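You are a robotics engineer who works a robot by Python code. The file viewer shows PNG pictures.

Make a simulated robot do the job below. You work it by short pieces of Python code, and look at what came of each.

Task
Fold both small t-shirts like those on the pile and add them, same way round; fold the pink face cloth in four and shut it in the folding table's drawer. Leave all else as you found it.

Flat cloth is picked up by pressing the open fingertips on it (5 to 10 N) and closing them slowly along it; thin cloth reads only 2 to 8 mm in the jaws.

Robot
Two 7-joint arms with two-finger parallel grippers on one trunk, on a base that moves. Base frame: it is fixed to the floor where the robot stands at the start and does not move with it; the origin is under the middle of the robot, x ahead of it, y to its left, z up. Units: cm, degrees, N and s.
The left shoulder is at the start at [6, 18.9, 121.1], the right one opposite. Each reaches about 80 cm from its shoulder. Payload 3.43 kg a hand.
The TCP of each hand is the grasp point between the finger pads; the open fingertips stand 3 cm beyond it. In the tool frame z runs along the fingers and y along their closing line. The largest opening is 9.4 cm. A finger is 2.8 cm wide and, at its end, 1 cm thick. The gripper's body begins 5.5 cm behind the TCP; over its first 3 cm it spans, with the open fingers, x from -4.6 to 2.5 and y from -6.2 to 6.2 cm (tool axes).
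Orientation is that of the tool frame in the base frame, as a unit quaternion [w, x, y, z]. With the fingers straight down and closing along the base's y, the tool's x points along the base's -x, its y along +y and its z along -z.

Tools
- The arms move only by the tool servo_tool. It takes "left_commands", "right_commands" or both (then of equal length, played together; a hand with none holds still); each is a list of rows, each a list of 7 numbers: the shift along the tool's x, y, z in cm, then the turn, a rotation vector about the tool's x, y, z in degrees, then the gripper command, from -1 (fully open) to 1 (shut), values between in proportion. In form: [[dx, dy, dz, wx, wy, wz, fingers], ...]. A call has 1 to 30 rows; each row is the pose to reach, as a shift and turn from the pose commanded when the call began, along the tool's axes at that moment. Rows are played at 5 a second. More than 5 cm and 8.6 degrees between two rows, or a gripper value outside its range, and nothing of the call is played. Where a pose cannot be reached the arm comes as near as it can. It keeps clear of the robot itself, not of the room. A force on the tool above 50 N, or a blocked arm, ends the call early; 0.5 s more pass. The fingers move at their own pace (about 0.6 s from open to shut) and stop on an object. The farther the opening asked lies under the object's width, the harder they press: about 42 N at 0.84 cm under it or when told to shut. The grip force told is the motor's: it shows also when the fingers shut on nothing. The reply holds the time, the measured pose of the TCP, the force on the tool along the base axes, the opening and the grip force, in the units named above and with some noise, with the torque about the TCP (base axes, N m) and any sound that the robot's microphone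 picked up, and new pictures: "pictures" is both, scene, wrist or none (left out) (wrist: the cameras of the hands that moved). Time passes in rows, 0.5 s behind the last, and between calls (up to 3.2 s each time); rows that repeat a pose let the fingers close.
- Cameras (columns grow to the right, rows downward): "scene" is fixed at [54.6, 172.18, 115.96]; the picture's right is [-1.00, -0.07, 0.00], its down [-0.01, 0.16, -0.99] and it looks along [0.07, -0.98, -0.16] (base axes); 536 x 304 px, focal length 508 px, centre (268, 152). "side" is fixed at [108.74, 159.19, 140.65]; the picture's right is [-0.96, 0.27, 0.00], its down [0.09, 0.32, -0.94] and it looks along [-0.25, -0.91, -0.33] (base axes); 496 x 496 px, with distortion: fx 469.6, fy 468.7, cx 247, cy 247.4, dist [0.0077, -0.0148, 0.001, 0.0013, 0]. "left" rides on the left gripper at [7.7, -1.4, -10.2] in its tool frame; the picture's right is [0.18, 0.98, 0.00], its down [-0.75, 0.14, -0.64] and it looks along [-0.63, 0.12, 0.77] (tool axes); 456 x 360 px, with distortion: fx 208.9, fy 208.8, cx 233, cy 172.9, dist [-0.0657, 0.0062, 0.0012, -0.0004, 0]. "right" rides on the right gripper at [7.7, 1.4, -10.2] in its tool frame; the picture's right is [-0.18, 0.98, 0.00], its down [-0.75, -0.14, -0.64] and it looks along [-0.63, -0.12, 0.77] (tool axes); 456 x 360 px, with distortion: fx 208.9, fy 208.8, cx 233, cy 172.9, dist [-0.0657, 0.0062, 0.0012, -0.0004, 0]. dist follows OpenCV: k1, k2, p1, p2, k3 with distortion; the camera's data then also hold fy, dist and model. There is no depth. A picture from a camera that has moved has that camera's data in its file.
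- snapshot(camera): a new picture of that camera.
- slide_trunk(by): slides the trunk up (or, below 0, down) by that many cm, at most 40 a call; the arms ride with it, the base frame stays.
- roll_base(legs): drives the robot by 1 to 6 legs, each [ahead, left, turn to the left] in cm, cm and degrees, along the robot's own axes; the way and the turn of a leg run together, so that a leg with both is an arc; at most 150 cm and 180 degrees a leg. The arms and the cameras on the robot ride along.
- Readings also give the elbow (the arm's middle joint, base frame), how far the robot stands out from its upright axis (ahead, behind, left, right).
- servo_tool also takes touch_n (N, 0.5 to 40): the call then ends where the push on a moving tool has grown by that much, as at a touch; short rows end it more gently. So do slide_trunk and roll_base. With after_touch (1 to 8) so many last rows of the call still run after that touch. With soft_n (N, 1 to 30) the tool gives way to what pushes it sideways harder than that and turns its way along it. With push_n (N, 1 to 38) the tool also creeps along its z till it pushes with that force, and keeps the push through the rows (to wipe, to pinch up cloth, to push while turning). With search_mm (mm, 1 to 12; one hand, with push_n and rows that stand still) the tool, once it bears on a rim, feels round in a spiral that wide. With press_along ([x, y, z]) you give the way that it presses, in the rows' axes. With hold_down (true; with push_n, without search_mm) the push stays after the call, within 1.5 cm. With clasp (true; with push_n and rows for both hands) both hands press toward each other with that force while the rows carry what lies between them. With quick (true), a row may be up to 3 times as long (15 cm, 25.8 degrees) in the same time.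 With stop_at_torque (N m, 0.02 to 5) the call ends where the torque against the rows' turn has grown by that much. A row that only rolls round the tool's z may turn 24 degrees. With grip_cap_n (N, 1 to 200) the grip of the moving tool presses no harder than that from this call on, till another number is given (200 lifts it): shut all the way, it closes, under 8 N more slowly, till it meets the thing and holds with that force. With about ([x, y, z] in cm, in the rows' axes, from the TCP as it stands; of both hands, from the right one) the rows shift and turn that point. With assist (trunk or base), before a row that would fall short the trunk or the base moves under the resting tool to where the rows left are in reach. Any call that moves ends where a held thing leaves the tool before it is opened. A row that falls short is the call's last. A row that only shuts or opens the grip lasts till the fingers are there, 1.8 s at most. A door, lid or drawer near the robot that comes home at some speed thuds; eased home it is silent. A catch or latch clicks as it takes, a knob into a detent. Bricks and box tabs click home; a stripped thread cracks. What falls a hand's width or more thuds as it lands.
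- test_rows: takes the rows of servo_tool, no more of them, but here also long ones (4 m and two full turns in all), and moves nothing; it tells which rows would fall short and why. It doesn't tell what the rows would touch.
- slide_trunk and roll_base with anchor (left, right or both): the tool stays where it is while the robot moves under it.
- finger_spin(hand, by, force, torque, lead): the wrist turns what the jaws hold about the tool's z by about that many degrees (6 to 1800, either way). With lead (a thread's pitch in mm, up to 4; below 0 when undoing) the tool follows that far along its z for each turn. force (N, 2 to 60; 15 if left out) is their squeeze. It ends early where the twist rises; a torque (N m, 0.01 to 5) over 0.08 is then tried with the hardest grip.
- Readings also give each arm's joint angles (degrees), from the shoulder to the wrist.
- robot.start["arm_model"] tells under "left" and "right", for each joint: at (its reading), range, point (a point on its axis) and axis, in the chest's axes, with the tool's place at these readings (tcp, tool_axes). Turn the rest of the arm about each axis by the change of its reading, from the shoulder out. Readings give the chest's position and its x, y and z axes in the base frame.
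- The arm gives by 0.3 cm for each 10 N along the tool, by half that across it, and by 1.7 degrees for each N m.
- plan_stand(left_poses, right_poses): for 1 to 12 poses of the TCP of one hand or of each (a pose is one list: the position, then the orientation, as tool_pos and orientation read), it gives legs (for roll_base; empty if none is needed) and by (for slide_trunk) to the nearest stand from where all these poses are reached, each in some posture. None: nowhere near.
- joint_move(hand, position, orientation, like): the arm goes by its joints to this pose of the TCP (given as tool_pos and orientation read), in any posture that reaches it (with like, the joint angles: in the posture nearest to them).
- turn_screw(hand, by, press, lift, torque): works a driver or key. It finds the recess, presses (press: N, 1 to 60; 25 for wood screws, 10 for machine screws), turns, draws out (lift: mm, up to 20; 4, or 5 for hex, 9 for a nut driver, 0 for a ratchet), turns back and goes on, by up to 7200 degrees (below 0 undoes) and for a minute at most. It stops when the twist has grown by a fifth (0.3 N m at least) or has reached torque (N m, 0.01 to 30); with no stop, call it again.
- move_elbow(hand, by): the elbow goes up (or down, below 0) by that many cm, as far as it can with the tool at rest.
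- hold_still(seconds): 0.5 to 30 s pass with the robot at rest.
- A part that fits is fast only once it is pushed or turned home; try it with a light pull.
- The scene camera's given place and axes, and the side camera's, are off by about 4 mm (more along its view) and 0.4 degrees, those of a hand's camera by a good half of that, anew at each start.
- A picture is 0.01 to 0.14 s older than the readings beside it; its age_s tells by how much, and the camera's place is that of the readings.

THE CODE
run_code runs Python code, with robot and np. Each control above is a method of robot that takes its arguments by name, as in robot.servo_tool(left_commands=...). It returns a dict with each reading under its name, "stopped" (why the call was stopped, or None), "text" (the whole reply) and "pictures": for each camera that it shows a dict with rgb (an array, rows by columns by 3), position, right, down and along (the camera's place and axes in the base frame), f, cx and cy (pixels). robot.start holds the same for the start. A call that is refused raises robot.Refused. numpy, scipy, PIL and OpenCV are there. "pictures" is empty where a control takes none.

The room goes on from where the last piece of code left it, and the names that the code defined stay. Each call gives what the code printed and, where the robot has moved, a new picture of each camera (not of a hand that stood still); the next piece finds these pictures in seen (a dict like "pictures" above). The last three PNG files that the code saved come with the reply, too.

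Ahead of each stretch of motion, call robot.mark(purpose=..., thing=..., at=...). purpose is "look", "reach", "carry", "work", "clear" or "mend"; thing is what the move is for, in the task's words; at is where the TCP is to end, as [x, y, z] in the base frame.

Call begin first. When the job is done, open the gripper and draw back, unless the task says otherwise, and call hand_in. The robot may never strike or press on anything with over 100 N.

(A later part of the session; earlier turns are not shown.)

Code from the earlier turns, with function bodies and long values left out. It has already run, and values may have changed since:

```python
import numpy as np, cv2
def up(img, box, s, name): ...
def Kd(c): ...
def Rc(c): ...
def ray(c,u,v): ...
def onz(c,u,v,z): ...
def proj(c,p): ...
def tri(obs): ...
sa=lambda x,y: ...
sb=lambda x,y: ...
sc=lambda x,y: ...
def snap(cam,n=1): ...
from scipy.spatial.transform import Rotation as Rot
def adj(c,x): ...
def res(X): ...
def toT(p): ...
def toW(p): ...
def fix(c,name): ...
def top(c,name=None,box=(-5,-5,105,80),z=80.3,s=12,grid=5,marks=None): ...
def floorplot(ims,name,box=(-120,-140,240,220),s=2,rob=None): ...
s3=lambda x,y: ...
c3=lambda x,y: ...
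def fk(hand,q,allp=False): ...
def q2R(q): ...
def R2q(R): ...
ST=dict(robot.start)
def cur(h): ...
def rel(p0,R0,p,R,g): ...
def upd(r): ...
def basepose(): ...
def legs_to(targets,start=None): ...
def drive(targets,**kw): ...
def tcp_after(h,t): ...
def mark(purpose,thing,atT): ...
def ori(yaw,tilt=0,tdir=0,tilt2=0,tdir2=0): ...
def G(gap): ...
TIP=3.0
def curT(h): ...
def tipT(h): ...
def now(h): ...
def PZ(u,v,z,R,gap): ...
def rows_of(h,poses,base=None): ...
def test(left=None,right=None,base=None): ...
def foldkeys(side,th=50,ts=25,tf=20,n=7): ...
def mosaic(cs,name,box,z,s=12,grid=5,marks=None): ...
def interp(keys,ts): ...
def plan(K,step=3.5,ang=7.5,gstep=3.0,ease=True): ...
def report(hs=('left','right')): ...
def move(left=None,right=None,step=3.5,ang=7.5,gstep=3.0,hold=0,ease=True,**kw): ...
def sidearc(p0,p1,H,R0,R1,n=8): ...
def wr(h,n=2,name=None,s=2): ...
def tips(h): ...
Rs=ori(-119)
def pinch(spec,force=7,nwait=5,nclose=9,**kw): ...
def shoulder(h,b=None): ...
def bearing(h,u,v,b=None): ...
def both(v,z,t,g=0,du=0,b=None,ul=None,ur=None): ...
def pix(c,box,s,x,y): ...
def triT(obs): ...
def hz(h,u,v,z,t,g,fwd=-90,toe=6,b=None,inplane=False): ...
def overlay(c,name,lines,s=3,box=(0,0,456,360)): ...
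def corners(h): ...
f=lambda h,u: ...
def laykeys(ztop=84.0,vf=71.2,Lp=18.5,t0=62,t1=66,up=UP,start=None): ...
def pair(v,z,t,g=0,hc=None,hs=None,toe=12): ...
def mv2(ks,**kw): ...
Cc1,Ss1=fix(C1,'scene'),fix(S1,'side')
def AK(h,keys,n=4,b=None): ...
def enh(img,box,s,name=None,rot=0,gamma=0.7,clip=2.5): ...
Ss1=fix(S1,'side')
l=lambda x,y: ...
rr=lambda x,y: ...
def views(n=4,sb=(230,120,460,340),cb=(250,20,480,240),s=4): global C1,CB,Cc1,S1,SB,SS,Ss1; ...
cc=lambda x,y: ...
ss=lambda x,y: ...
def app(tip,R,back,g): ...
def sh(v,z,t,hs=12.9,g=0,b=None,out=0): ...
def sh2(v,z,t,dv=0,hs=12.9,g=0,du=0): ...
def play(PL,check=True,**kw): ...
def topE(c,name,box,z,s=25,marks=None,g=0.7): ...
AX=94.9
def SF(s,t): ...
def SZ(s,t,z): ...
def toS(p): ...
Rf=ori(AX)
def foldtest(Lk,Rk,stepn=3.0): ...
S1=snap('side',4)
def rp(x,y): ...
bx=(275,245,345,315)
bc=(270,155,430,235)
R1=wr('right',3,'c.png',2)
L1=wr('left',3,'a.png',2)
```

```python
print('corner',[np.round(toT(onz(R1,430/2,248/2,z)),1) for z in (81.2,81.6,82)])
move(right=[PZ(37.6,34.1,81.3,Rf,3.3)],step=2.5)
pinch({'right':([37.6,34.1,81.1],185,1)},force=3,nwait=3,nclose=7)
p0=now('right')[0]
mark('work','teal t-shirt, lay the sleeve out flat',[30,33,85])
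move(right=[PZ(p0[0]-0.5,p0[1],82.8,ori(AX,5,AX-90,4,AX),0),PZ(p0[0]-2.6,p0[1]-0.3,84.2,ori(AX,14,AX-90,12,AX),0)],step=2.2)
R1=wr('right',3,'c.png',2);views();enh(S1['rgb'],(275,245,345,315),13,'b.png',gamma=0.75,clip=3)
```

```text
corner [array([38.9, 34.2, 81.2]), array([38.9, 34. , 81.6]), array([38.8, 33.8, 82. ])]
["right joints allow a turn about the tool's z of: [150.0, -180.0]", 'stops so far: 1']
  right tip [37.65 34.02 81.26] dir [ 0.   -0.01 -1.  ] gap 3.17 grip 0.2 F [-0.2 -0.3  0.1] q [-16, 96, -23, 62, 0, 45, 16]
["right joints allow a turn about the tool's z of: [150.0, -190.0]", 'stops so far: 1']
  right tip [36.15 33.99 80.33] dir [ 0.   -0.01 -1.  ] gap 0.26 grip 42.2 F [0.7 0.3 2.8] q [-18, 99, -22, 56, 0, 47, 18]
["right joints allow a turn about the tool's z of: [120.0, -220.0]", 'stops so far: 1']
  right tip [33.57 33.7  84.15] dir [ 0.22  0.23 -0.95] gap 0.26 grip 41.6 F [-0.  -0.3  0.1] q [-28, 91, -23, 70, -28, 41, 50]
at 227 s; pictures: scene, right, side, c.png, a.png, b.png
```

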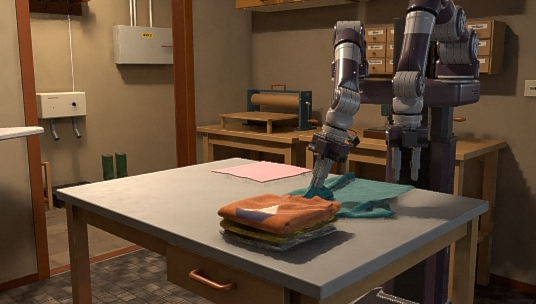

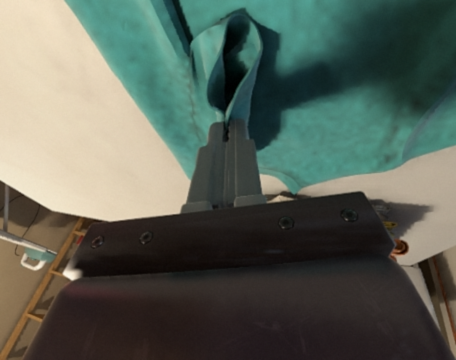

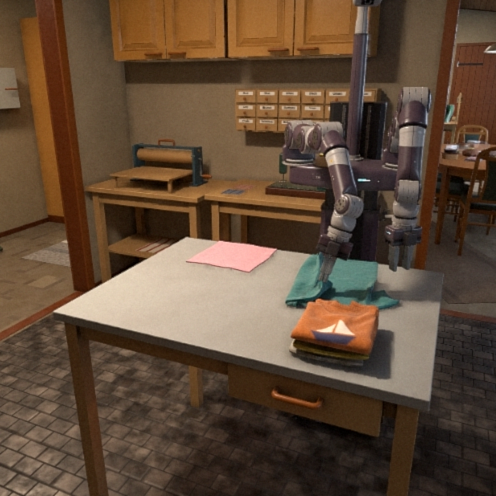

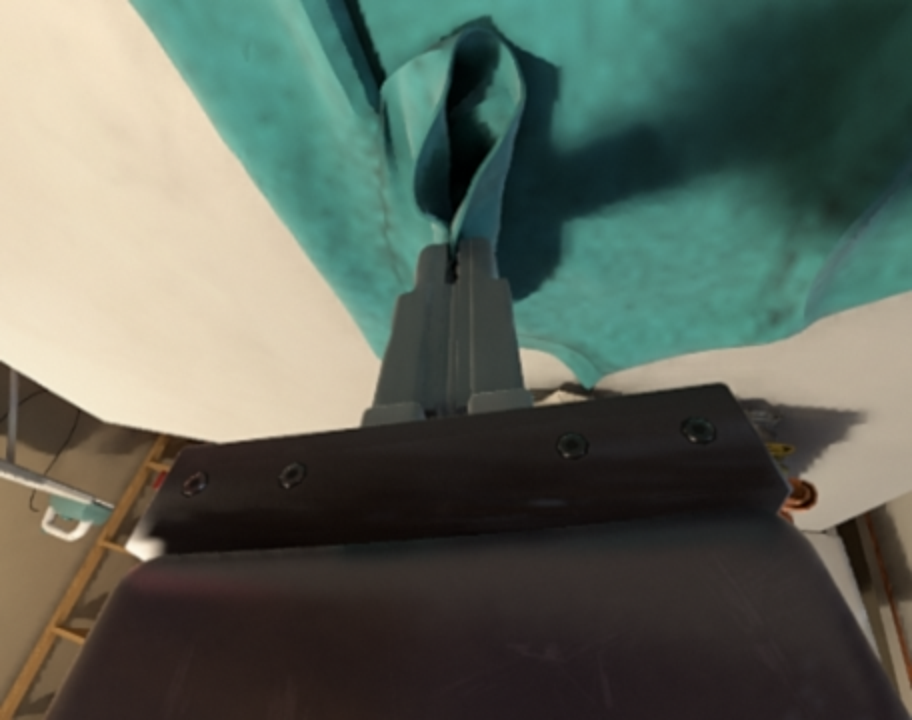

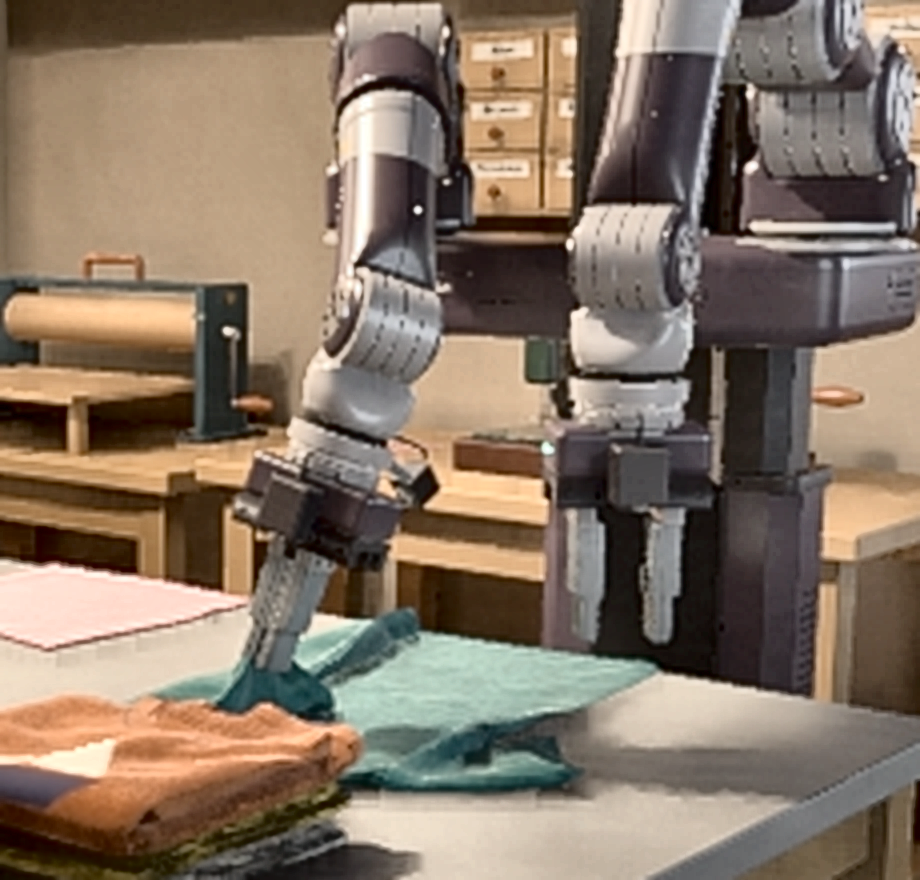

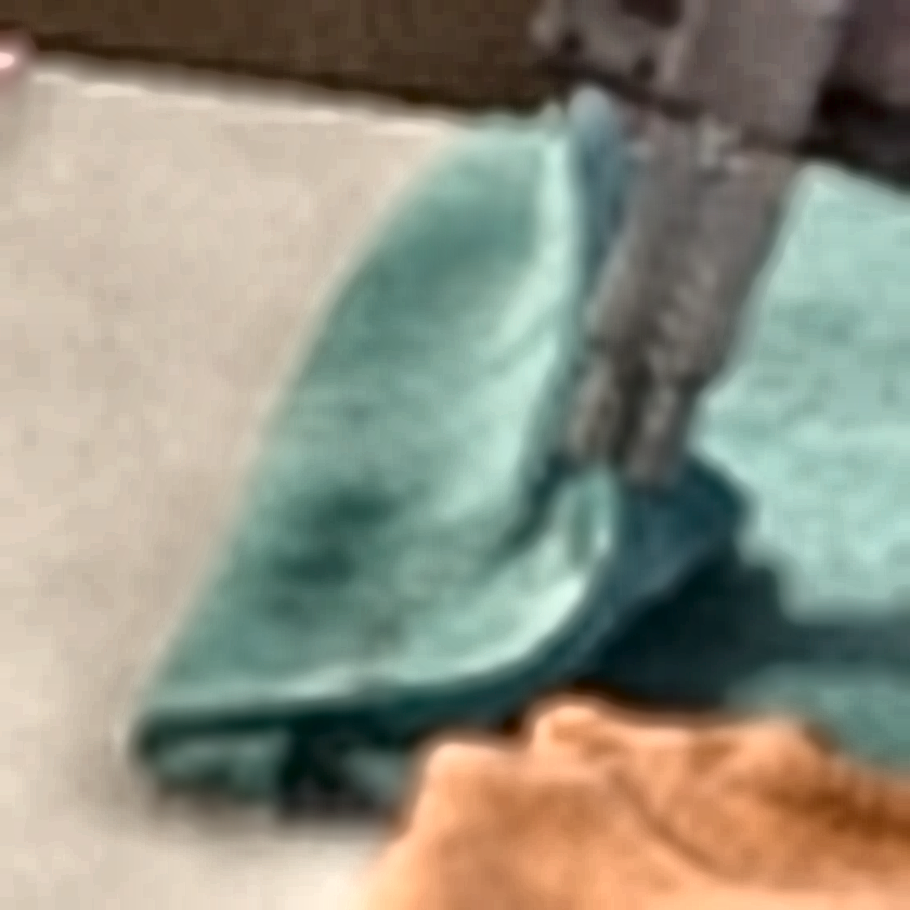

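```python
Rq=ori(AX-4,30,AX-90,25,AX)
move(right=[PZ(31.3,33.4,83.4,ori(AX-2,24,AX-90,20,AX),0),PZ(30,33.2,81.9,Rq,0)],step=2.2)
mark('clear','teal t-shirt, right sleeve',[27,32,86])
Rs=ori(AX,22,AX-90)
move(right=[PZ(29.8,33.2,82.5,Rq,2.4),PZ(28,33,82.1,ori(AX,16,AX-90,14,AX),2.4),PZ(25.5,32.6,81.9,ori(AX,6,AX-90,6,AX),2.4),PZ(26,31,86,ori(AX,5,AX-90,3,AX),2.4)],step=2.5)
mark('work','teal t-shirt, stroke the flap edge flat',[39,6.5,85])
move(right=[PZ(35,20,88,ori(AX,10,AX-90),2.4),PZ(44.5,9,86,Rs,2.4),PZ(46.0,7.2,83.5,Rs,2.4)],step=4)
R1=wr('right',3,'c.png',2);views();enh(S1['rgb'],(275,245,345,315),13,'b.png',gamma=0.75,clip=3)
```

```text
NOT RUN: right hand would fall short: row 3, 4 (row 3: joint 6 at its end (1 is at the shoulder); short by 0.9 cm and 4.0 degrees; the last pose is in reach with the trunk moved by -30.0 cm; with assist the robot looks for a place from which the rows are in reach)
Traceback (most recent call last):
  File "code88", line 2, in <module>
    move(right=[PZ(31.3,33.4,83.4,ori(AX-2,24,AX-90,20,AX),0),PZ(30,33.2,81.9,Rq,0)],step=2.2)
    ~~~~^^^^^^^^^^^^^^^^^^^^^^^^^^^^^^^^^^^^^^^^^^^^^^^^^^^^^^^^^^^^^^^^^^^^^^^^^^^^^^^^^^^^^^
  File "code12", line 42, in move
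    return play(PL,**kw)
  File "code68", line 5, in play
    if r is None: raise RuntimeError('path not run')
                  ^^^^^^^^^^^^^^^^^^^^^^^^^^^^^^^^^^
RuntimeError: path not run
at 227 s; pictures: scene, side
```

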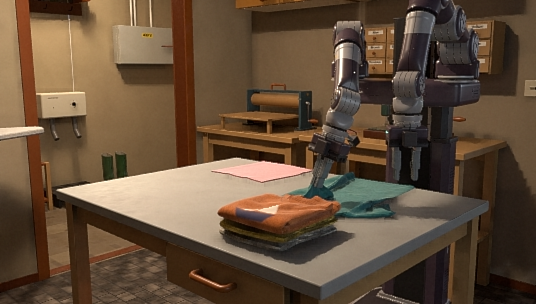

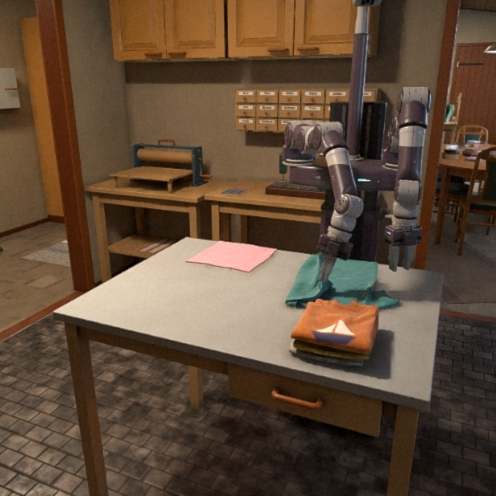

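```python
Rq=ori(AX-2,18,AX-90,20,AX)
move(right=[PZ(31.3,33.4,83.4,ori(AX-1,17,AX-90,17,AX),0),PZ(30,33.2,81.9,Rq,0)],step=2.2)
mark('clear','teal t-shirt, right sleeve',[27,32,86])
Rs=ori(AX,22,AX-90)
move(right=[PZ(29.8,33.2,82.3,Rq,2.4),PZ(28.2,33,81.9,ori(AX,10,AX-90,14,AX),2.4),PZ(26,32.6,81.8,ori(AX,2,AX-90,9,AX),2.4),PZ(27,31,86,ori(AX,2,AX-90,5,AX),2.4)],step=2.5)
mark('work','teal t-shirt, stroke the flap edge flat',[39,6.5,85])
move(right=[PZ(35,20,88,ori(AX,8,AX-90),2.4),PZ(44.5,9,86,Rs,2.4),PZ(46.0,7.2,83.5,Rs,2.4)],step=4)
R1=wr('right',3,'c.png',2);views();enh(S1['rgb'],(275,245,345,315),13,'b.png',gamma=0.75,clip=3)
```

```text
["right joints allow a turn about the tool's z of: [100.0, -240.0]", 'stops so far: 1']
  right tip [29.89 33.18 81.85] dir [ 0.28  0.35 -0.89] gap 0.26 grip 42.2 F [-0.4 -0.   0.2] q [-35, 98, -23, 63, -40, 43, 69]
["right joints allow a turn about the tool's z of: [130.0, -200.0]", 'stops so far: 1']
  right tip [27.02 31.   86.02] dir [ 0.02  0.09 -1.  ] gap 2.34 grip 0.1 F [-0.5 -0.   0.4] q [-30, 88, -22, 66, -6, 43, 34]
["right joints allow a turn about the tool's z of: [110.0, -280.0]", 'stops so far: 1']
  right tip [46.03  7.29 83.61] dir [ 0.38  0.03 -0.93] gap 2.34 grip 0.0 F [-0.2 -0.   0.4] q [-36, 63, 3, 122, -72, 19, 110]
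at 233 s; pictures: scene, right, side, c.png, a.png, b.png
```

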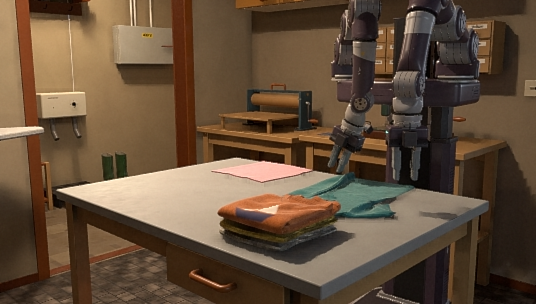

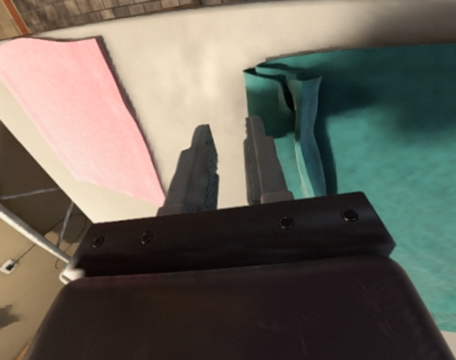

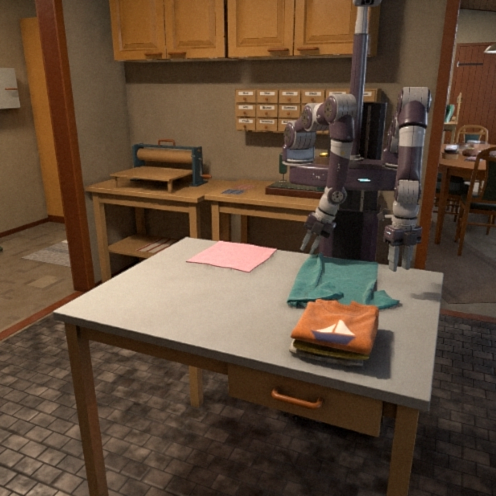

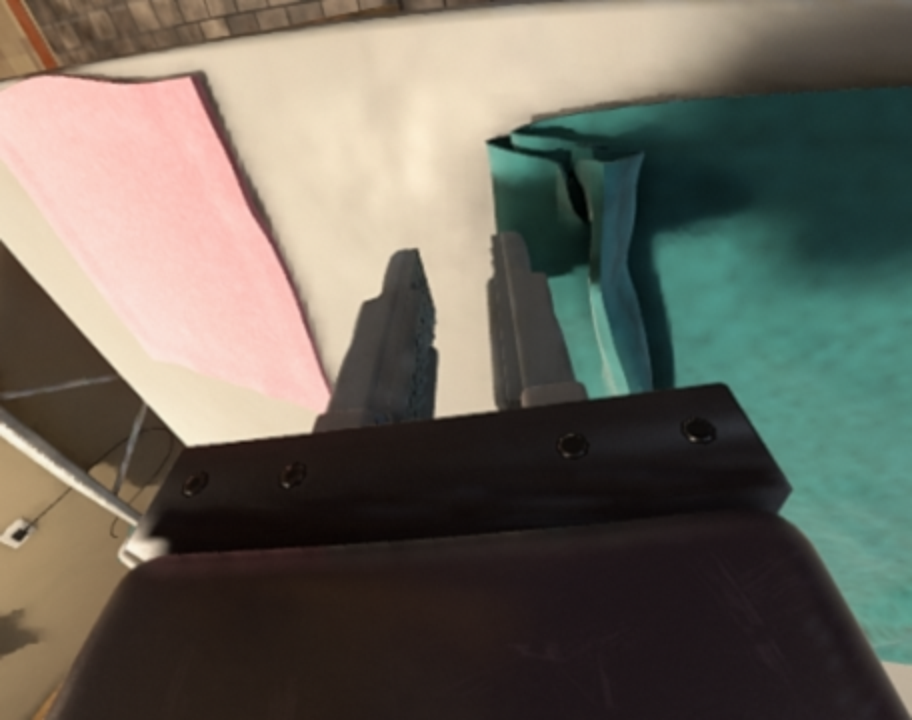

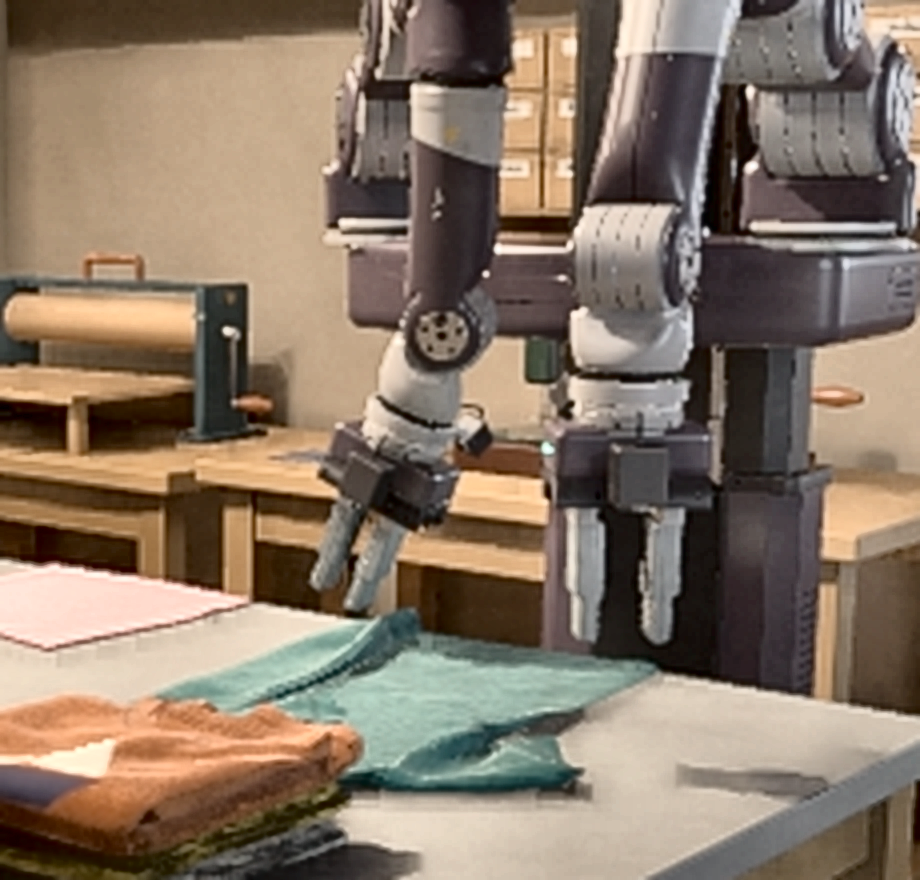

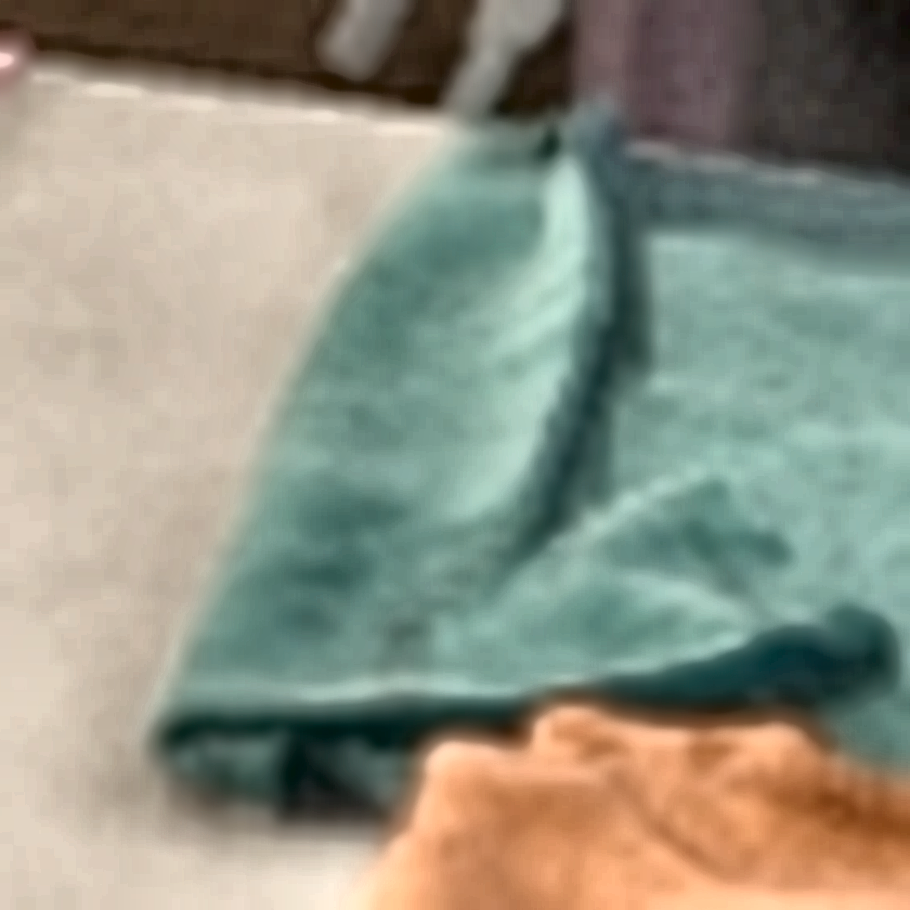

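```python
move(right=[PZ(45.7,7.0,82.0,Rs,2.4),PZ(43,6.8,81.9,Rs,2.4),PZ(39.6,6.5,81.8,ori(AX,18,AX-90),2.4),PZ(37.5,6.3,83.0,ori(AX,12,AX-90),2.4)],step=2.2,ease=True)
mark('reach','teal t-shirt, left hem corner',SZ(-14.2,3.9,84))
move(right=[PZ(31,6.0,85.5,ori(AX,8,AX-90+30),2.8),PZ(*SZ(-13,4.5,85),Rf,3.0)],step=3.5)
R1=wr('right',3,'c.png',2);L1=wr('left',3);views()
mosaic([Ss1,L1,R1],'a.png',(8,-3,50,50),80.6,s=10,grid=5,marks=[SF(s,t) for t in (0,10,20,30,40) for s in (-8.8,8.8)])
```

```text
["right joints allow a turn about the tool's z of: [100.0, -270.0]", 'stops so far: 1']
  right tip [37.57  6.17 82.96] dir [ 0.21  0.02 -0.98] gap 2.34 grip 0.1 F [-0.2 -0.3  0.2] q [-43, 64, -1, 119, -55, 11, 98]
["right joints allow a turn about the tool's z of: [120.0, -220.0]", 'stops so far: 1']
  right tip [23.48  5.55 85.09] dir [-0.  0. -1.] gap 2.94 grip 0.1 F [-0.1 -0.1  0. ] q [-53, 67, -10, 110, 0, 13, 53]
at 237 s; pictures: scene, right, side, c.png, b.png, a.png
```

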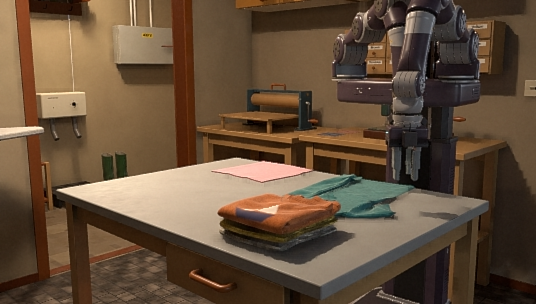

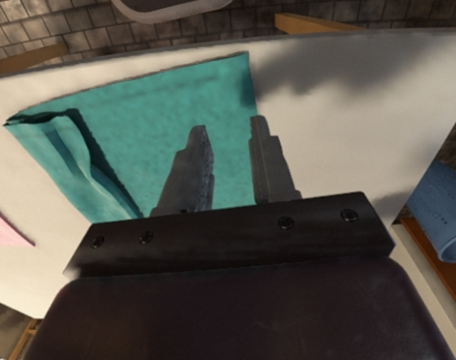

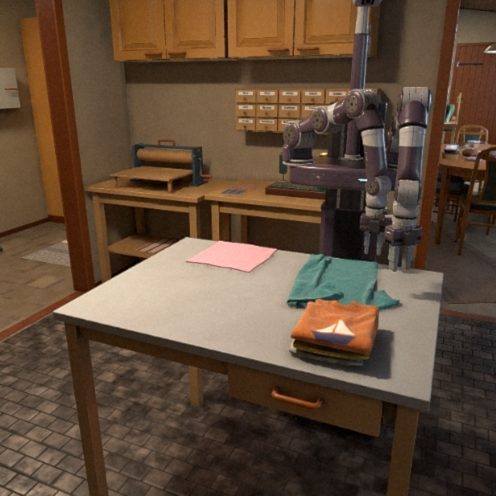

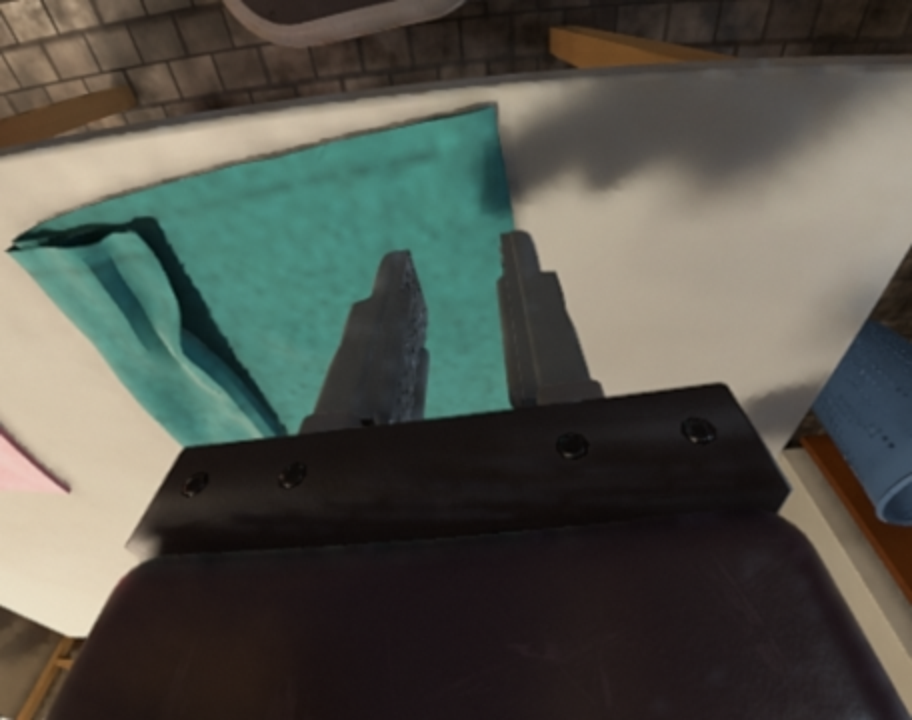

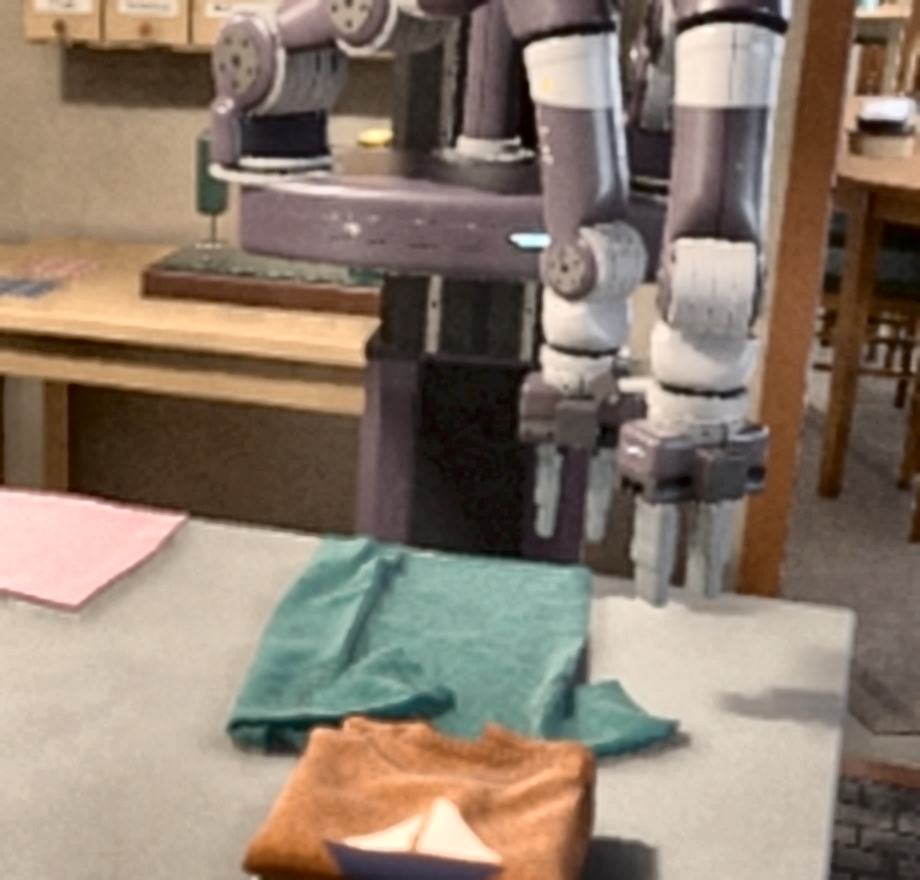

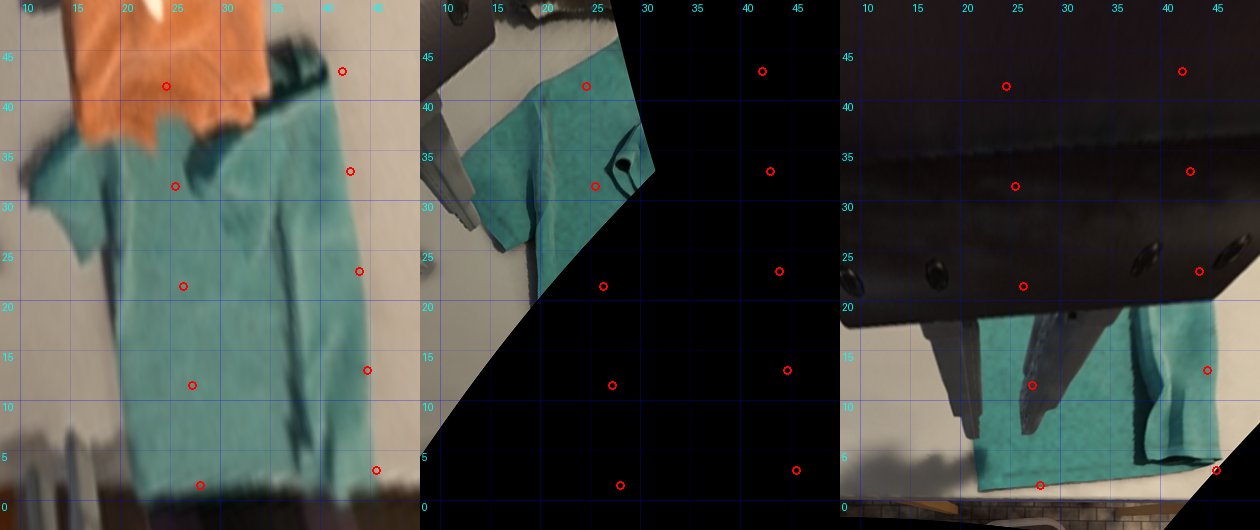

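```python
Rl=ori(129.4)
l0=np.array([15.2,30.2,80.3]);r0=np.array(SZ(-12.7,3.9,80.1))
for yaw,tt,tf in ((64,25,22),(64,18,20),(70,30,28)):
    Lk=[(l0,Rl,0)]+sidearc(l0,SZ(1.0,29.8,83),8.5,Rl,ori(yaw,tt,AX+90,tf,AX))
    Rk=[(r0,Rf,0)]+sidearc(r0,SZ(-5.7,3.9,81.8),2.8,Rf,ori(AX,45,AX+90))
    print(yaw,tt,tf,foldtest(Lk,Rk)[:250])
for p in ((393,145),(330,120),(390,225),(350,313)): print(np.round(toT(onz(L1,p[0]/2,p[1]/2,80.4)),1))
for p in ((496,103),(513,228)): print(np.round(toT(onz(R1,p[0]/2,p[1]/2,80.3)),1),toS(toT(onz(R1,p[0]/2,p[1]/2,80.3))[:2]))
```

```text
64 25 22 every row is in reach
64 18 20 every row is in reach
70 30 28 every row is in reach
[16.7 25.  80.4]
[19.3 26.4 80.4]
[14.  28.  80.4]
[11.6 33.9 80.4]
[21.8  0.9 80.3] [-15.13382101  -0.01744131]
[21.3  6.1 80.3] [-15.16195654   5.22824254]
at 237 s; pictures: scene, side
```

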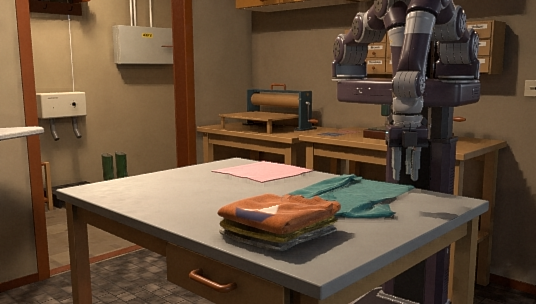

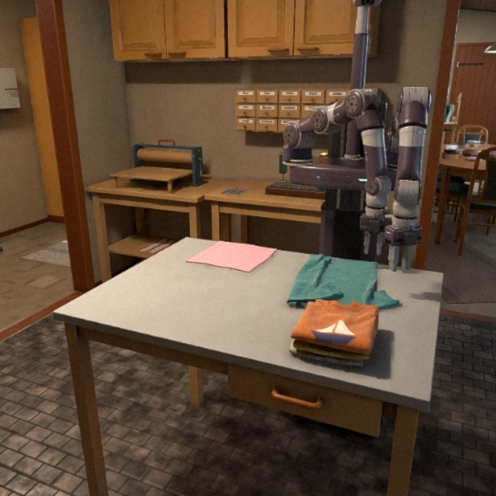

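```python
mark('reach','teal t-shirt, left sleeve and hem corner',[14.3,29.8,83])
pr=SF(-13.8,3.7)
move(left=[PZ(13.9,29,84.5,Rl,3.0),PZ(14.3,29.8,82.5,Rl,3.0),PZ(14.3,29.8,80.9,Rl,3.0)],
     right=[PZ(pr[0],pr[1]+0.3,83,Rf,3.0),PZ(pr[0],pr[1],81.8,Rf,3.0),PZ(pr[0],pr[1],80.7,Rf,3.0)],step=3)
pinch({'left':([14.3,29.8,80.7],39,1),'right':([pr[0],pr[1],80.5],5,1)},force=6,nwait=4,nclose=7)
R1=wr('right',3,'c.png',2);L1=wr('left',3,'a.png',2)
```

```text
STOPPED stopped in row 5 (left hand): the arm was blocked (arm near the other arm); the commanded pose is now the measured one
["left joints allow a turn about the tool's z of: [200.0, -140.0]", "right joints allow a turn about the tool's z of: [120.0, -220.0]", 'stops so far: 2', 'stopped in row 5 (left hand): the arm was blocked (arm near the other arm); the commanded pose is now the measured one']
  left tip [13.98 28.94 84.14] dir [ 0.01 -0.   -1.  ] gap 3.04 grip 0.0 F [ 0.1 -0.1  0.1] q [2, 80, -17, 86, 1, 32, 32]
  right tip [22.87  4.91 82.75] dir [ 0.  0. -1.] gap 2.94 grip 0.0 F [-0.5 -0.4  0.3] q [-54, 70, -9, 106, 0, 12, 53]
Traceback (most recent call last):
  File "code92", line 3, in <module>
    move(left=[PZ(13.9,29,84.5,Rl,3.0),PZ(14.3,29.8,82.5,Rl,3.0),PZ(14.3,29.8,80.9,Rl,3.0)],
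    ~~~~^^^^^^^^^^^^^^^^^^^^^^^^^^^^^^^^^^^^^^^^^^^^^^^^^^^^^^^^^^^^^^^^^^^^^^^^^^^^^^^^^^^^
  File "code12", line 42, in move
    return play(PL,**kw)
  File "code68", line 6, in play
    if r['stopped'] and 'touch_n' not in kw: raise RuntimeError('stopped')
                                             ^^^^^^^^^^^^^^^^^^^^^^^^^^^^^
RuntimeError: stopped
at 239 s; pictures: scene, right, left, side
```

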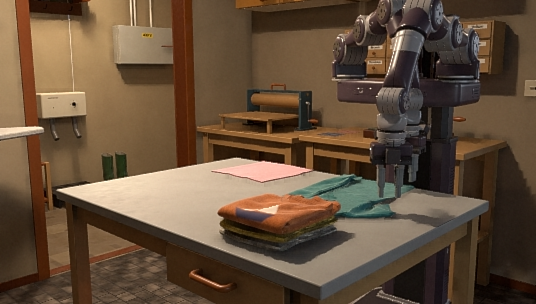

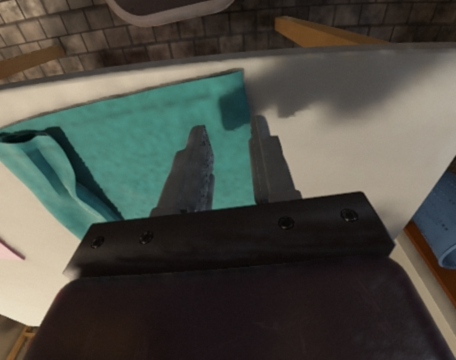

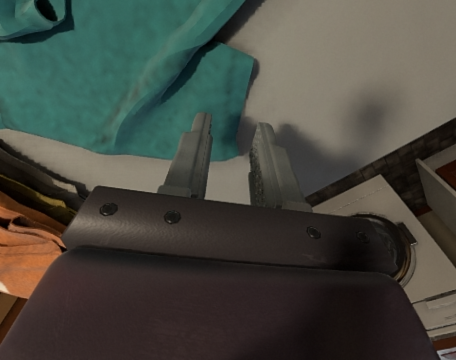

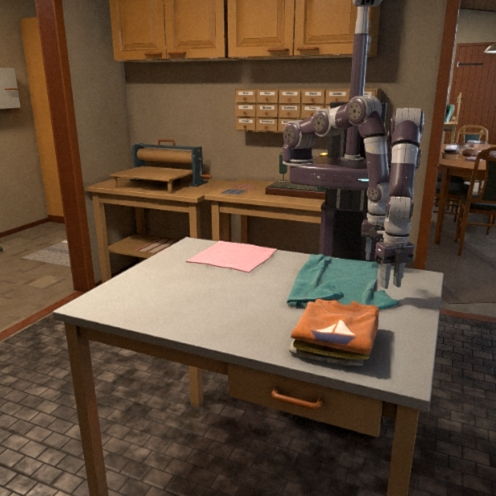

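```python
print(ST['text'])
print({k:toT(v).round(1) for k,v in ST.items() if 'elbow' in k})
print(shoulder('left'),shoulder('right'))
print(robot.start['arm_model']['left'])
S1=snap('side',4);enh(S1['rgb'],(300,80,460,320),4,'b.png',gamma=0.75,clip=2)
```

```text
time: 239.1
left_tool_pos: [34.93, 48.55, 87.14]
left_orientation: [-0.002, -0.707, 0.707, -0.004]
left_ft_force: [0.0, -0.1, 0.1]
left_ft_torque: [0.02, 0.0, 0.0]
left_finger_gap: 3.04
left_grip_force: 0.0
left_joint angles: [1.6, 79.9, -17.1, 85.8, 0.6, 31.7, 32.1]
left_elbow: [25.71, 34.1, 129.09]
right_tool_pos: [26.78, 24.23, 85.75]
right_orientation: [0.0, -0.472, 0.882, 0.0]
right_ft_force: [-0.6, 0.0, 0.3]
right_ft_torque: [0.0, -0.09, 0.0]
right_finger_gap: 2.94
right_grip_force: 0.0
right_joint angles: [-53.7, 70.2, -8.7, 105.9, -0.1, 12.5, 53.3]
right_elbow: [29.9, 15.3, 132.01]
left joints allow a turn about the tool's z of: [200.0, -140.0]
right joints allow a turn about the tool's z of: [120.0, -220.0]
trunk travel left (down, up): [-79.3, 19.7]
robot x, y, heading: [21.44, -7.67, 55.9]
stands out: [59.0, 25.0, 26.0, 28.0]
chest position: [21.11, -7.64, 122.04]
chest axes: [[0.5612, 0.8277, -0.0012], [-0.8277, 0.5612, -0.0011], [-0.0002, 0.0016, 1.0]]
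stops so far: 2
stopped in row 5 (left hand): the arm was blocked (arm near the other arm); the commanded pose is now the measured one
{'left_elbow': array([ 15.8,  11.9, 129.1]), 'right_elbow': array([ 3.09e+01, -1.00e-01,  1.32e+02])}
[ 19.39954938 -18.9730457 ] [ 57.06943204 -15.83936729]
{'at': [-3.92, 24.52, 20.46, 102.82, -0.21, 31.76, 3.93], 'range': [[-129.0, 129.0], [-18.0, 155.0], [-26.0, 95.0], [2.0, 147.0], [-164.0, 164.0], [-115.0, 55.0], [-172.0, 172.0]], 'point': [[5.83, 18.88, -9.95], [5.82, 18.88, 0.05], [12.37, 18.43, 14.5], [26.0, 17.49, 23.3], [33.54, 16.98, 17.84], [43.34, 16.31, 2.29], [43.41, 16.32, -4.71]], 'axis': [[-0.0015, 0.0, 1.0], [0.0684, 0.9977, 0.0001], [0.0684, 0.9977, 0.0001], [0.0684, 0.9977, 0.0001], [-0.5329, 0.0364, 0.8454], [0.0715, 0.9974, 0.0021], [-0.0093, -0.0014, 1.0]], 'slides': [False, False, False, False, False, False, False], 'tcp': [43.53, 16.34, -18.21], 'tool_axes': [[-1.0, 0.003, -0.0092], [0.003, 1.0, 0.0015], [0.0093, 0.0014, -1.0]]}
at 239 s; pictures: b.png
```

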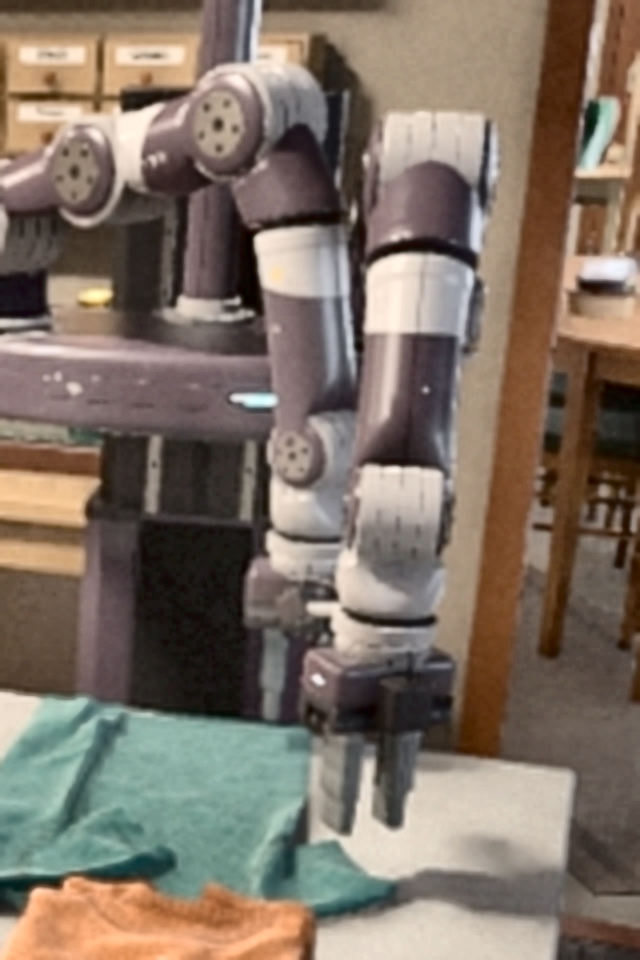

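```python
def fk(h,q):
    m=robot.start['arm_model'][h];P=[np.array(p,float) for p in m['point']]+[np.array(m['tcp'],float)];A=[np.array(a,float) for a in m['axis']]
    Rt=np.array(m['tool_axes']).T
    for i in range(7):
        R=Rot.from_rotvec(A[i]/np.linalg.norm(A[i])*np.radians(q[i]-m['at'][i])).as_matrix()
        for j in range(i+1,8): P[j]=P[i]+R@(P[j]-P[i])
        for j in range(i+1,7): A[j]=R@A[j]
        Rt=R@Rt
    return np.array(P),Rt
def segd(a,b,c,d):
    t=np.linspace(0,1,15)[:,None];X=a+(b-a)*t;Y=c+(d-c)*t
    return np.linalg.norm(X[:,None]-Y[None],axis=2).min()
def clear(ql,qr):
    L,_=fk('left',ql);R,_=fk('right',qr)
    D=np.array([[segd(L[i],L[i+1],R[j],R[j+1]) for j in range(1,7)] for i in range(1,7)])
    return D.round(1)
print('now\n',clear(ST['left_joint angles'],ST['right_joint angles']))
print('first fold\n',clear([-54,64,11,90,0,15,55],[-1,73,15,52,0,40,-12]).T)
print('before\n',clear([4,68,-16,105,0,24,31],[-53,67,-10,110,0,13,53]))
print('fold end\n',clear([-20,28,90,56,104,43,-82],[-34,96,-20,68,-54,50,94]).T)
print(fk('left',ST['left_joint angles'])[0].round(1));print(fk('right',ST['right_joint angles'])[0].round(1))
```

```text
now
 [[26.3 15.5 10.9 10.9 21.1 27.4]
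 [27.2 15.   9.7  9.7 20.9 27.4]
 [34.9 19.5 14.8 14.8 23.8 29.3]
 [40.4 26.5 20.2 19.7 23.  26.5]
 [51.8 41.4 33.4 25.8 25.7 25.8]
 [54.8 45.8 37.3 26.3 25.7 25.6]]
first fold
 [[26.4 13.5 11.  11.2 24.3 30.8]
 [26.9 13.3  8.8  8.8 20.6 27.4]
 [34.7 19.2 12.9 12.8 20.8 26.8]
 [41.3 26.9 20.  18.7 21.7 26.1]
 [55.1 43.1 35.3 27.5 27.5 27.5]
 [58.5 47.4 39.2 28.2 27.5 27.5]]
before
 [[26.8 16.5 12.6 12.6 22.8 28.9]
 [27.8 15.8 11.8 11.8 22.8 29. ]
 [35.5 19.6 16.7 16.7 25.1 31. ]
 [39.4 24.9 19.2 19.1 21.2 23.8]
 [48.  37.7 29.3 21.5 21.4 21.7]
 [50.7 42.2 33.3 21.8 21.4 21.2]]
fold end
 [[30.5 23.4 22.7 23.  31.4 32.5]
 [29.3 16.  12.7 12.7 24.5 27.6]
 [30.1 16.  11.8 11.8 20.  23.5]
 [35.2 19.4 12.7 12.4 16.3 18.9]
 [47.9 34.  25.3 17.6 17.6 19.3]
 [53.5 40.1 31.2 20.7 20.  20.1]]
[[  5.8  18.9 -10. ]
 [  5.8  18.9   0. ]
 [ 21.4  19.3   2.9]
 [ 37.1  19.8   7.1]
 [ 44.6  20.    1.5]
 [ 54.2  20.2 -14.2]
 [ 54.2  20.2 -21.2]
 [ 54.1  20.1 -34.7]]
[[  5.8 -18.9 -10. ]
 [  5.8 -18.9   0. ]
 [ 14.7  -6.8   5.4]
 [ 23.9   5.7  10. ]
 [ 27.   10.    2.3]
 [ 29.4  13.2 -15.7]
 [ 29.4  13.2 -22.7]
 [ 29.5  13.2 -36.2]]
at 239 s; pictures: none, as the robot has not moved
```

```python
from scipy.optimize import least_squares
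def ik3(h,q,q3,dz=0,dr=0):
    P0,R0=fk(h,q);P0=P0.copy();P0[-1][2]+=dz
    def f(x):
        qq=[x[0],x[1],q3,x[2],x[3],x[4],x[5]];P,R=fk(h,qq)
        return np.r_[P[-1]-P0[-1],Rot.from_matrix(R@R0.T).as_rotvec()*20]
    s=least_squares(f,[q[0],q[1],q[3],q[4],q[5],q[6]]);x=s.x
    return [x[0],x[1],q3,x[2],x[3],x[4],x[5]],s.cost
ql=ST['left_joint angles'];qr=ST['right_joint angles']
for q3 in (-25,-9,10,30,50,70,90):
    q,c=ik3('right',qr,q3,-2.5);ql2,_=ik3('left',ql,-17,-3.7);print('R',q3,np.round(q),round(c,3),fk('right',q)[0][3].round(1),clear(ql2,q).min())
for q3 in (-25,-9,10,30,50,70):
    q,c=ik3('left',ql,q3,-3.7);qr2,_=ik3('right',qr,-9,-2.5);print('L',q3,np.round(q),round(c,3),fk('left',q)[0][3].round(1),clear(q,qr2).min())
```

```text
R -25 [-54.  83. -25. 111.  -0.  11.  53.] 0.0 [24.2  6.1  7.7] 9.5
R -9 [-54.  75.  -9. 103.  -0.  11.  53.] 0.0 [24.3  6.3  7.7] 9.4
R 10 [-54.  65.  10.  93.  -0.  12.  53.] 0.0 [23.9  5.8  7.5] 9.7
R 30 [-54.  55.  30.  79.  -0.  16.  53.] 0.0 [23.1  4.6  6.9] 10.5
R 50 [-54.  46.  50.  63.  -0.  21.  53.] 0.0 [21.7  2.8  5.8] 11.9
R 70 [-54.  39.  70.  42.  -0.  28.  53.] 0.0 [19.9  0.4  4. ] 13.6
R 90 [-54.  36.  90.  15.  -0.  39.  53.] 0.0 [17.7 -2.7  0.7] 15.9
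L -25 [  2.  90. -25.  85.   1.  31.  32.] 0.0 [37.5 19.8  3.7] 9.2
L -9 [ 2. 82. -9. 77.  1. 30. 32.] 0.0 [37.7 19.8  3.8] 9.6
L 10 [ 2. 73. 10. 66.  1. 32. 32.] 0.0 [37.1 19.8  3.4] 10.1
L 30 [ 2. 65. 30. 50.  1. 36. 32.] 0.0 [35.7 19.7  2.1] 10.3
L 50 [ 2. 59. 50. 28.  0. 43. 32.] 0.0 [33.3 19.6 -0.4] 9.6
L 70 [  2.  69.  70. -21.   0.  62.  32.] 0.008 [28.5 19.5 -8.4] 7.8
at 239 s; pictures: none, as the robot has not moved
```

```python
b=basepose();print(b)
def foldtest(Lk,Rk,stepn=3.0,base=None):
    K={'left':Lk,'right':Rk}
    PL=plan(K,stepn,7.5)
    N=len(PL['left']);idx=sorted(set(list(range(0,N,int(np.ceil(N/28))))+[N-1]))
    return test(left=[PL['left'][i] for i in idx],right=[PL['right'][i] for i in idx],base=base)
nb=(b[0]-5,b[1]-0.4,b[2])
for yaw,tt,tf in ((64,25,22),(64,18,20),(70,30,28)):
    Lk=[(l0,Rl,0)]+sidearc(l0,SZ(1.0,29.8,83),8.5,Rl,ori(yaw,tt,AX+90,tf,AX))
    Rk=[(r0,Rf,0)]+sidearc(r0,SZ(-5.7,3.9,81.8),2.8,Rf,ori(AX,45,AX+90))
    print(yaw,tt,tf,foldtest(Lk,Rk,base=nb)[:250])
```

```text
[ 38.72360983 -23.28589717  94.75536631]
64 25 22 left hand would fall short: row 10, 11, 12 (row 10: joint 6 at its end (1 is at the shoulder); short by 0.7 cm and 2.0 degrees; no clear posture reaches the last pose from here; it does with the base 7.1 cm ahead and -7.1 to the left and the trunk mo
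64 18 20 every row is in reach
70 30 28 left hand would fall short: row 9, 10, 11, 12 (row 9: joint 6 at its end (1 is at the shoulder); short by 0.5 cm and 1.0 degrees; another posture of the arm reaches the last pose; with assist the robot looks for a place from which the rows are in rea
at 239 s; pictures: scene, side
```

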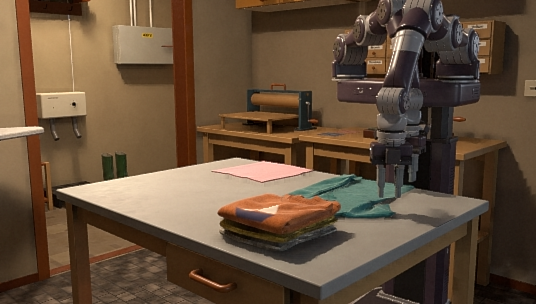

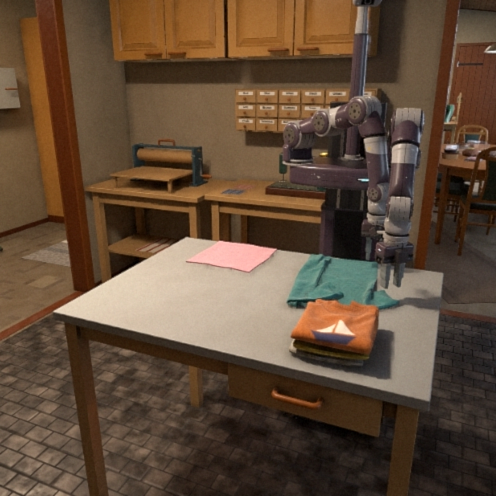

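```python
def chestT(base=None):
    c=toT(ST['chest position']);b=basepose()
    a=b[2]
    if base is not None:
        c=np.array([base[0],base[1],c[2]+(base[3] if len(base)>3 else 0)])+np.r_[c[:2]-b[:2],0];a=base[2]
    return c,Rot.from_euler('z',a,degrees=True).as_matrix()
def ikT(h,pose,q0,base=None,w=0.02):
    c,Rb=chestT(base);p,R,_=pose;pt=Rb.T@(p-R[:,2]*TIP-c);Rt=Rb.T@R
    rg=np.array(robot.start['arm_model'][h]['range']);q0=np.clip(q0,rg[:,0]+.1,rg[:,1]-.1)
    def f(q):
        P,R_=fk(h,q);return np.r_[P[-1]-pt,Rot.from_matrix(R_@Rt.T).as_rotvec()*20,(q-q0)*w*0.1]
    s=least_squares(f,q0,bounds=(rg[:,0],rg[:,1]),max_nfev=40);return s.x,np.linalg.norm(s.fun[:6])
def simpath(Lk,Rk,base=None,stepn=3,verbose=True):
    PL=plan({'left':[now('left')]+Lk,'right':[now('right')]+Rk},stepn,7.5);ql=np.array(ST['left_joint angles'],float);qr=np.array(ST['right_joint angles'],float);out=[]
    for a,b_ in zip(PL['left'],PL['right']):
        ql,el=ikT('left',a,ql,base);qr,er=ikT('right',b_,qr,base);out.append(clear(ql,qr).min())
        if verbose: print(ql.round(),round(el,1),qr.round(),round(er,1),out[-1])
    return out
Lk=[(l0,Rl,0)]+sidearc(l0,SZ(1.0,29.8,83),8.5,Rl,ori(64,18,AX+90,20,AX))
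Rk=[(r0,Rf,0)]+sidearc(r0,SZ(-5.7,3.9,81.8),2.8,Rf,ori(AX,45,AX+90))
simpath(Lk,Rk,base=nb)
```

```text
[ -5.  83. -17.  82.   1.  33.  39.] 0.0 [-48.  68.  -5. 113.   1.   4.  47.] 0.0 10.2
[ -6.  88. -17.  75.  -0.  34.  41.] 0.0 [-48.  71.  -4. 112.   4.   2.  44.] 0.0 9.8
[ -8.  84. -18.  80.  -5.  34.  41.] 0.0 [-45.  71.  -9. 119. -38.  -5.  83.] 0.0 10.5
[-11.  81. -18.  83. -10.  34.  41.] 0.0 [-42.  69.  -8. 122. -35. -12.  77.] 0.0 11.1
[-14.  78. -19.  84. -14.  36.  42.] 0.0 [-39.  68.  -7. 125. -35. -18.  74.] 0.0 11.3
[-18.  77. -19.  85. -17.  37.  43.] 0.0 [-36.  67.  -5. 128. -37. -24.  71.] 0.0 11.2
[-22.  77. -20.  83. -20.  40.  43.] 0.0 [-32.  67.  -4. 130. -39. -29.  68.] 0.0 10.5
[-25.  78. -20.  81. -23.  42.  43.] 0.0 [-27.  67.  -3. 131. -42. -34.  66.] 0.0 9.6
[-29.  81. -20.  77. -25.  44.  43.] 0.0 [-22.  68.  -2. 132. -45. -39.  63.] 0.0 8.8
[-32.  84. -20.  72. -28.  46.  42.] 0.0 [-17.  70.  -1. 131. -50. -43.  61.] 0.0 8.1
[-35.  88. -20.  67. -32.  47.  40.] 0.0 [-12.  74.  -0. 129. -55. -47.  59.] 0.0 7.8
[-37.  93. -20.  62. -36.  47.  38.] 0.0 [ -8.  77.  -0. 126. -61. -50.  59.] 0.0 8.1
[-38.  95. -19.  60. -38.  46.  38.] 0.0 [ -6.  79.   0. 125. -63. -52.  59.] 0.0 8.5
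at 239 s; pictures: none, as the robot has not moved
```

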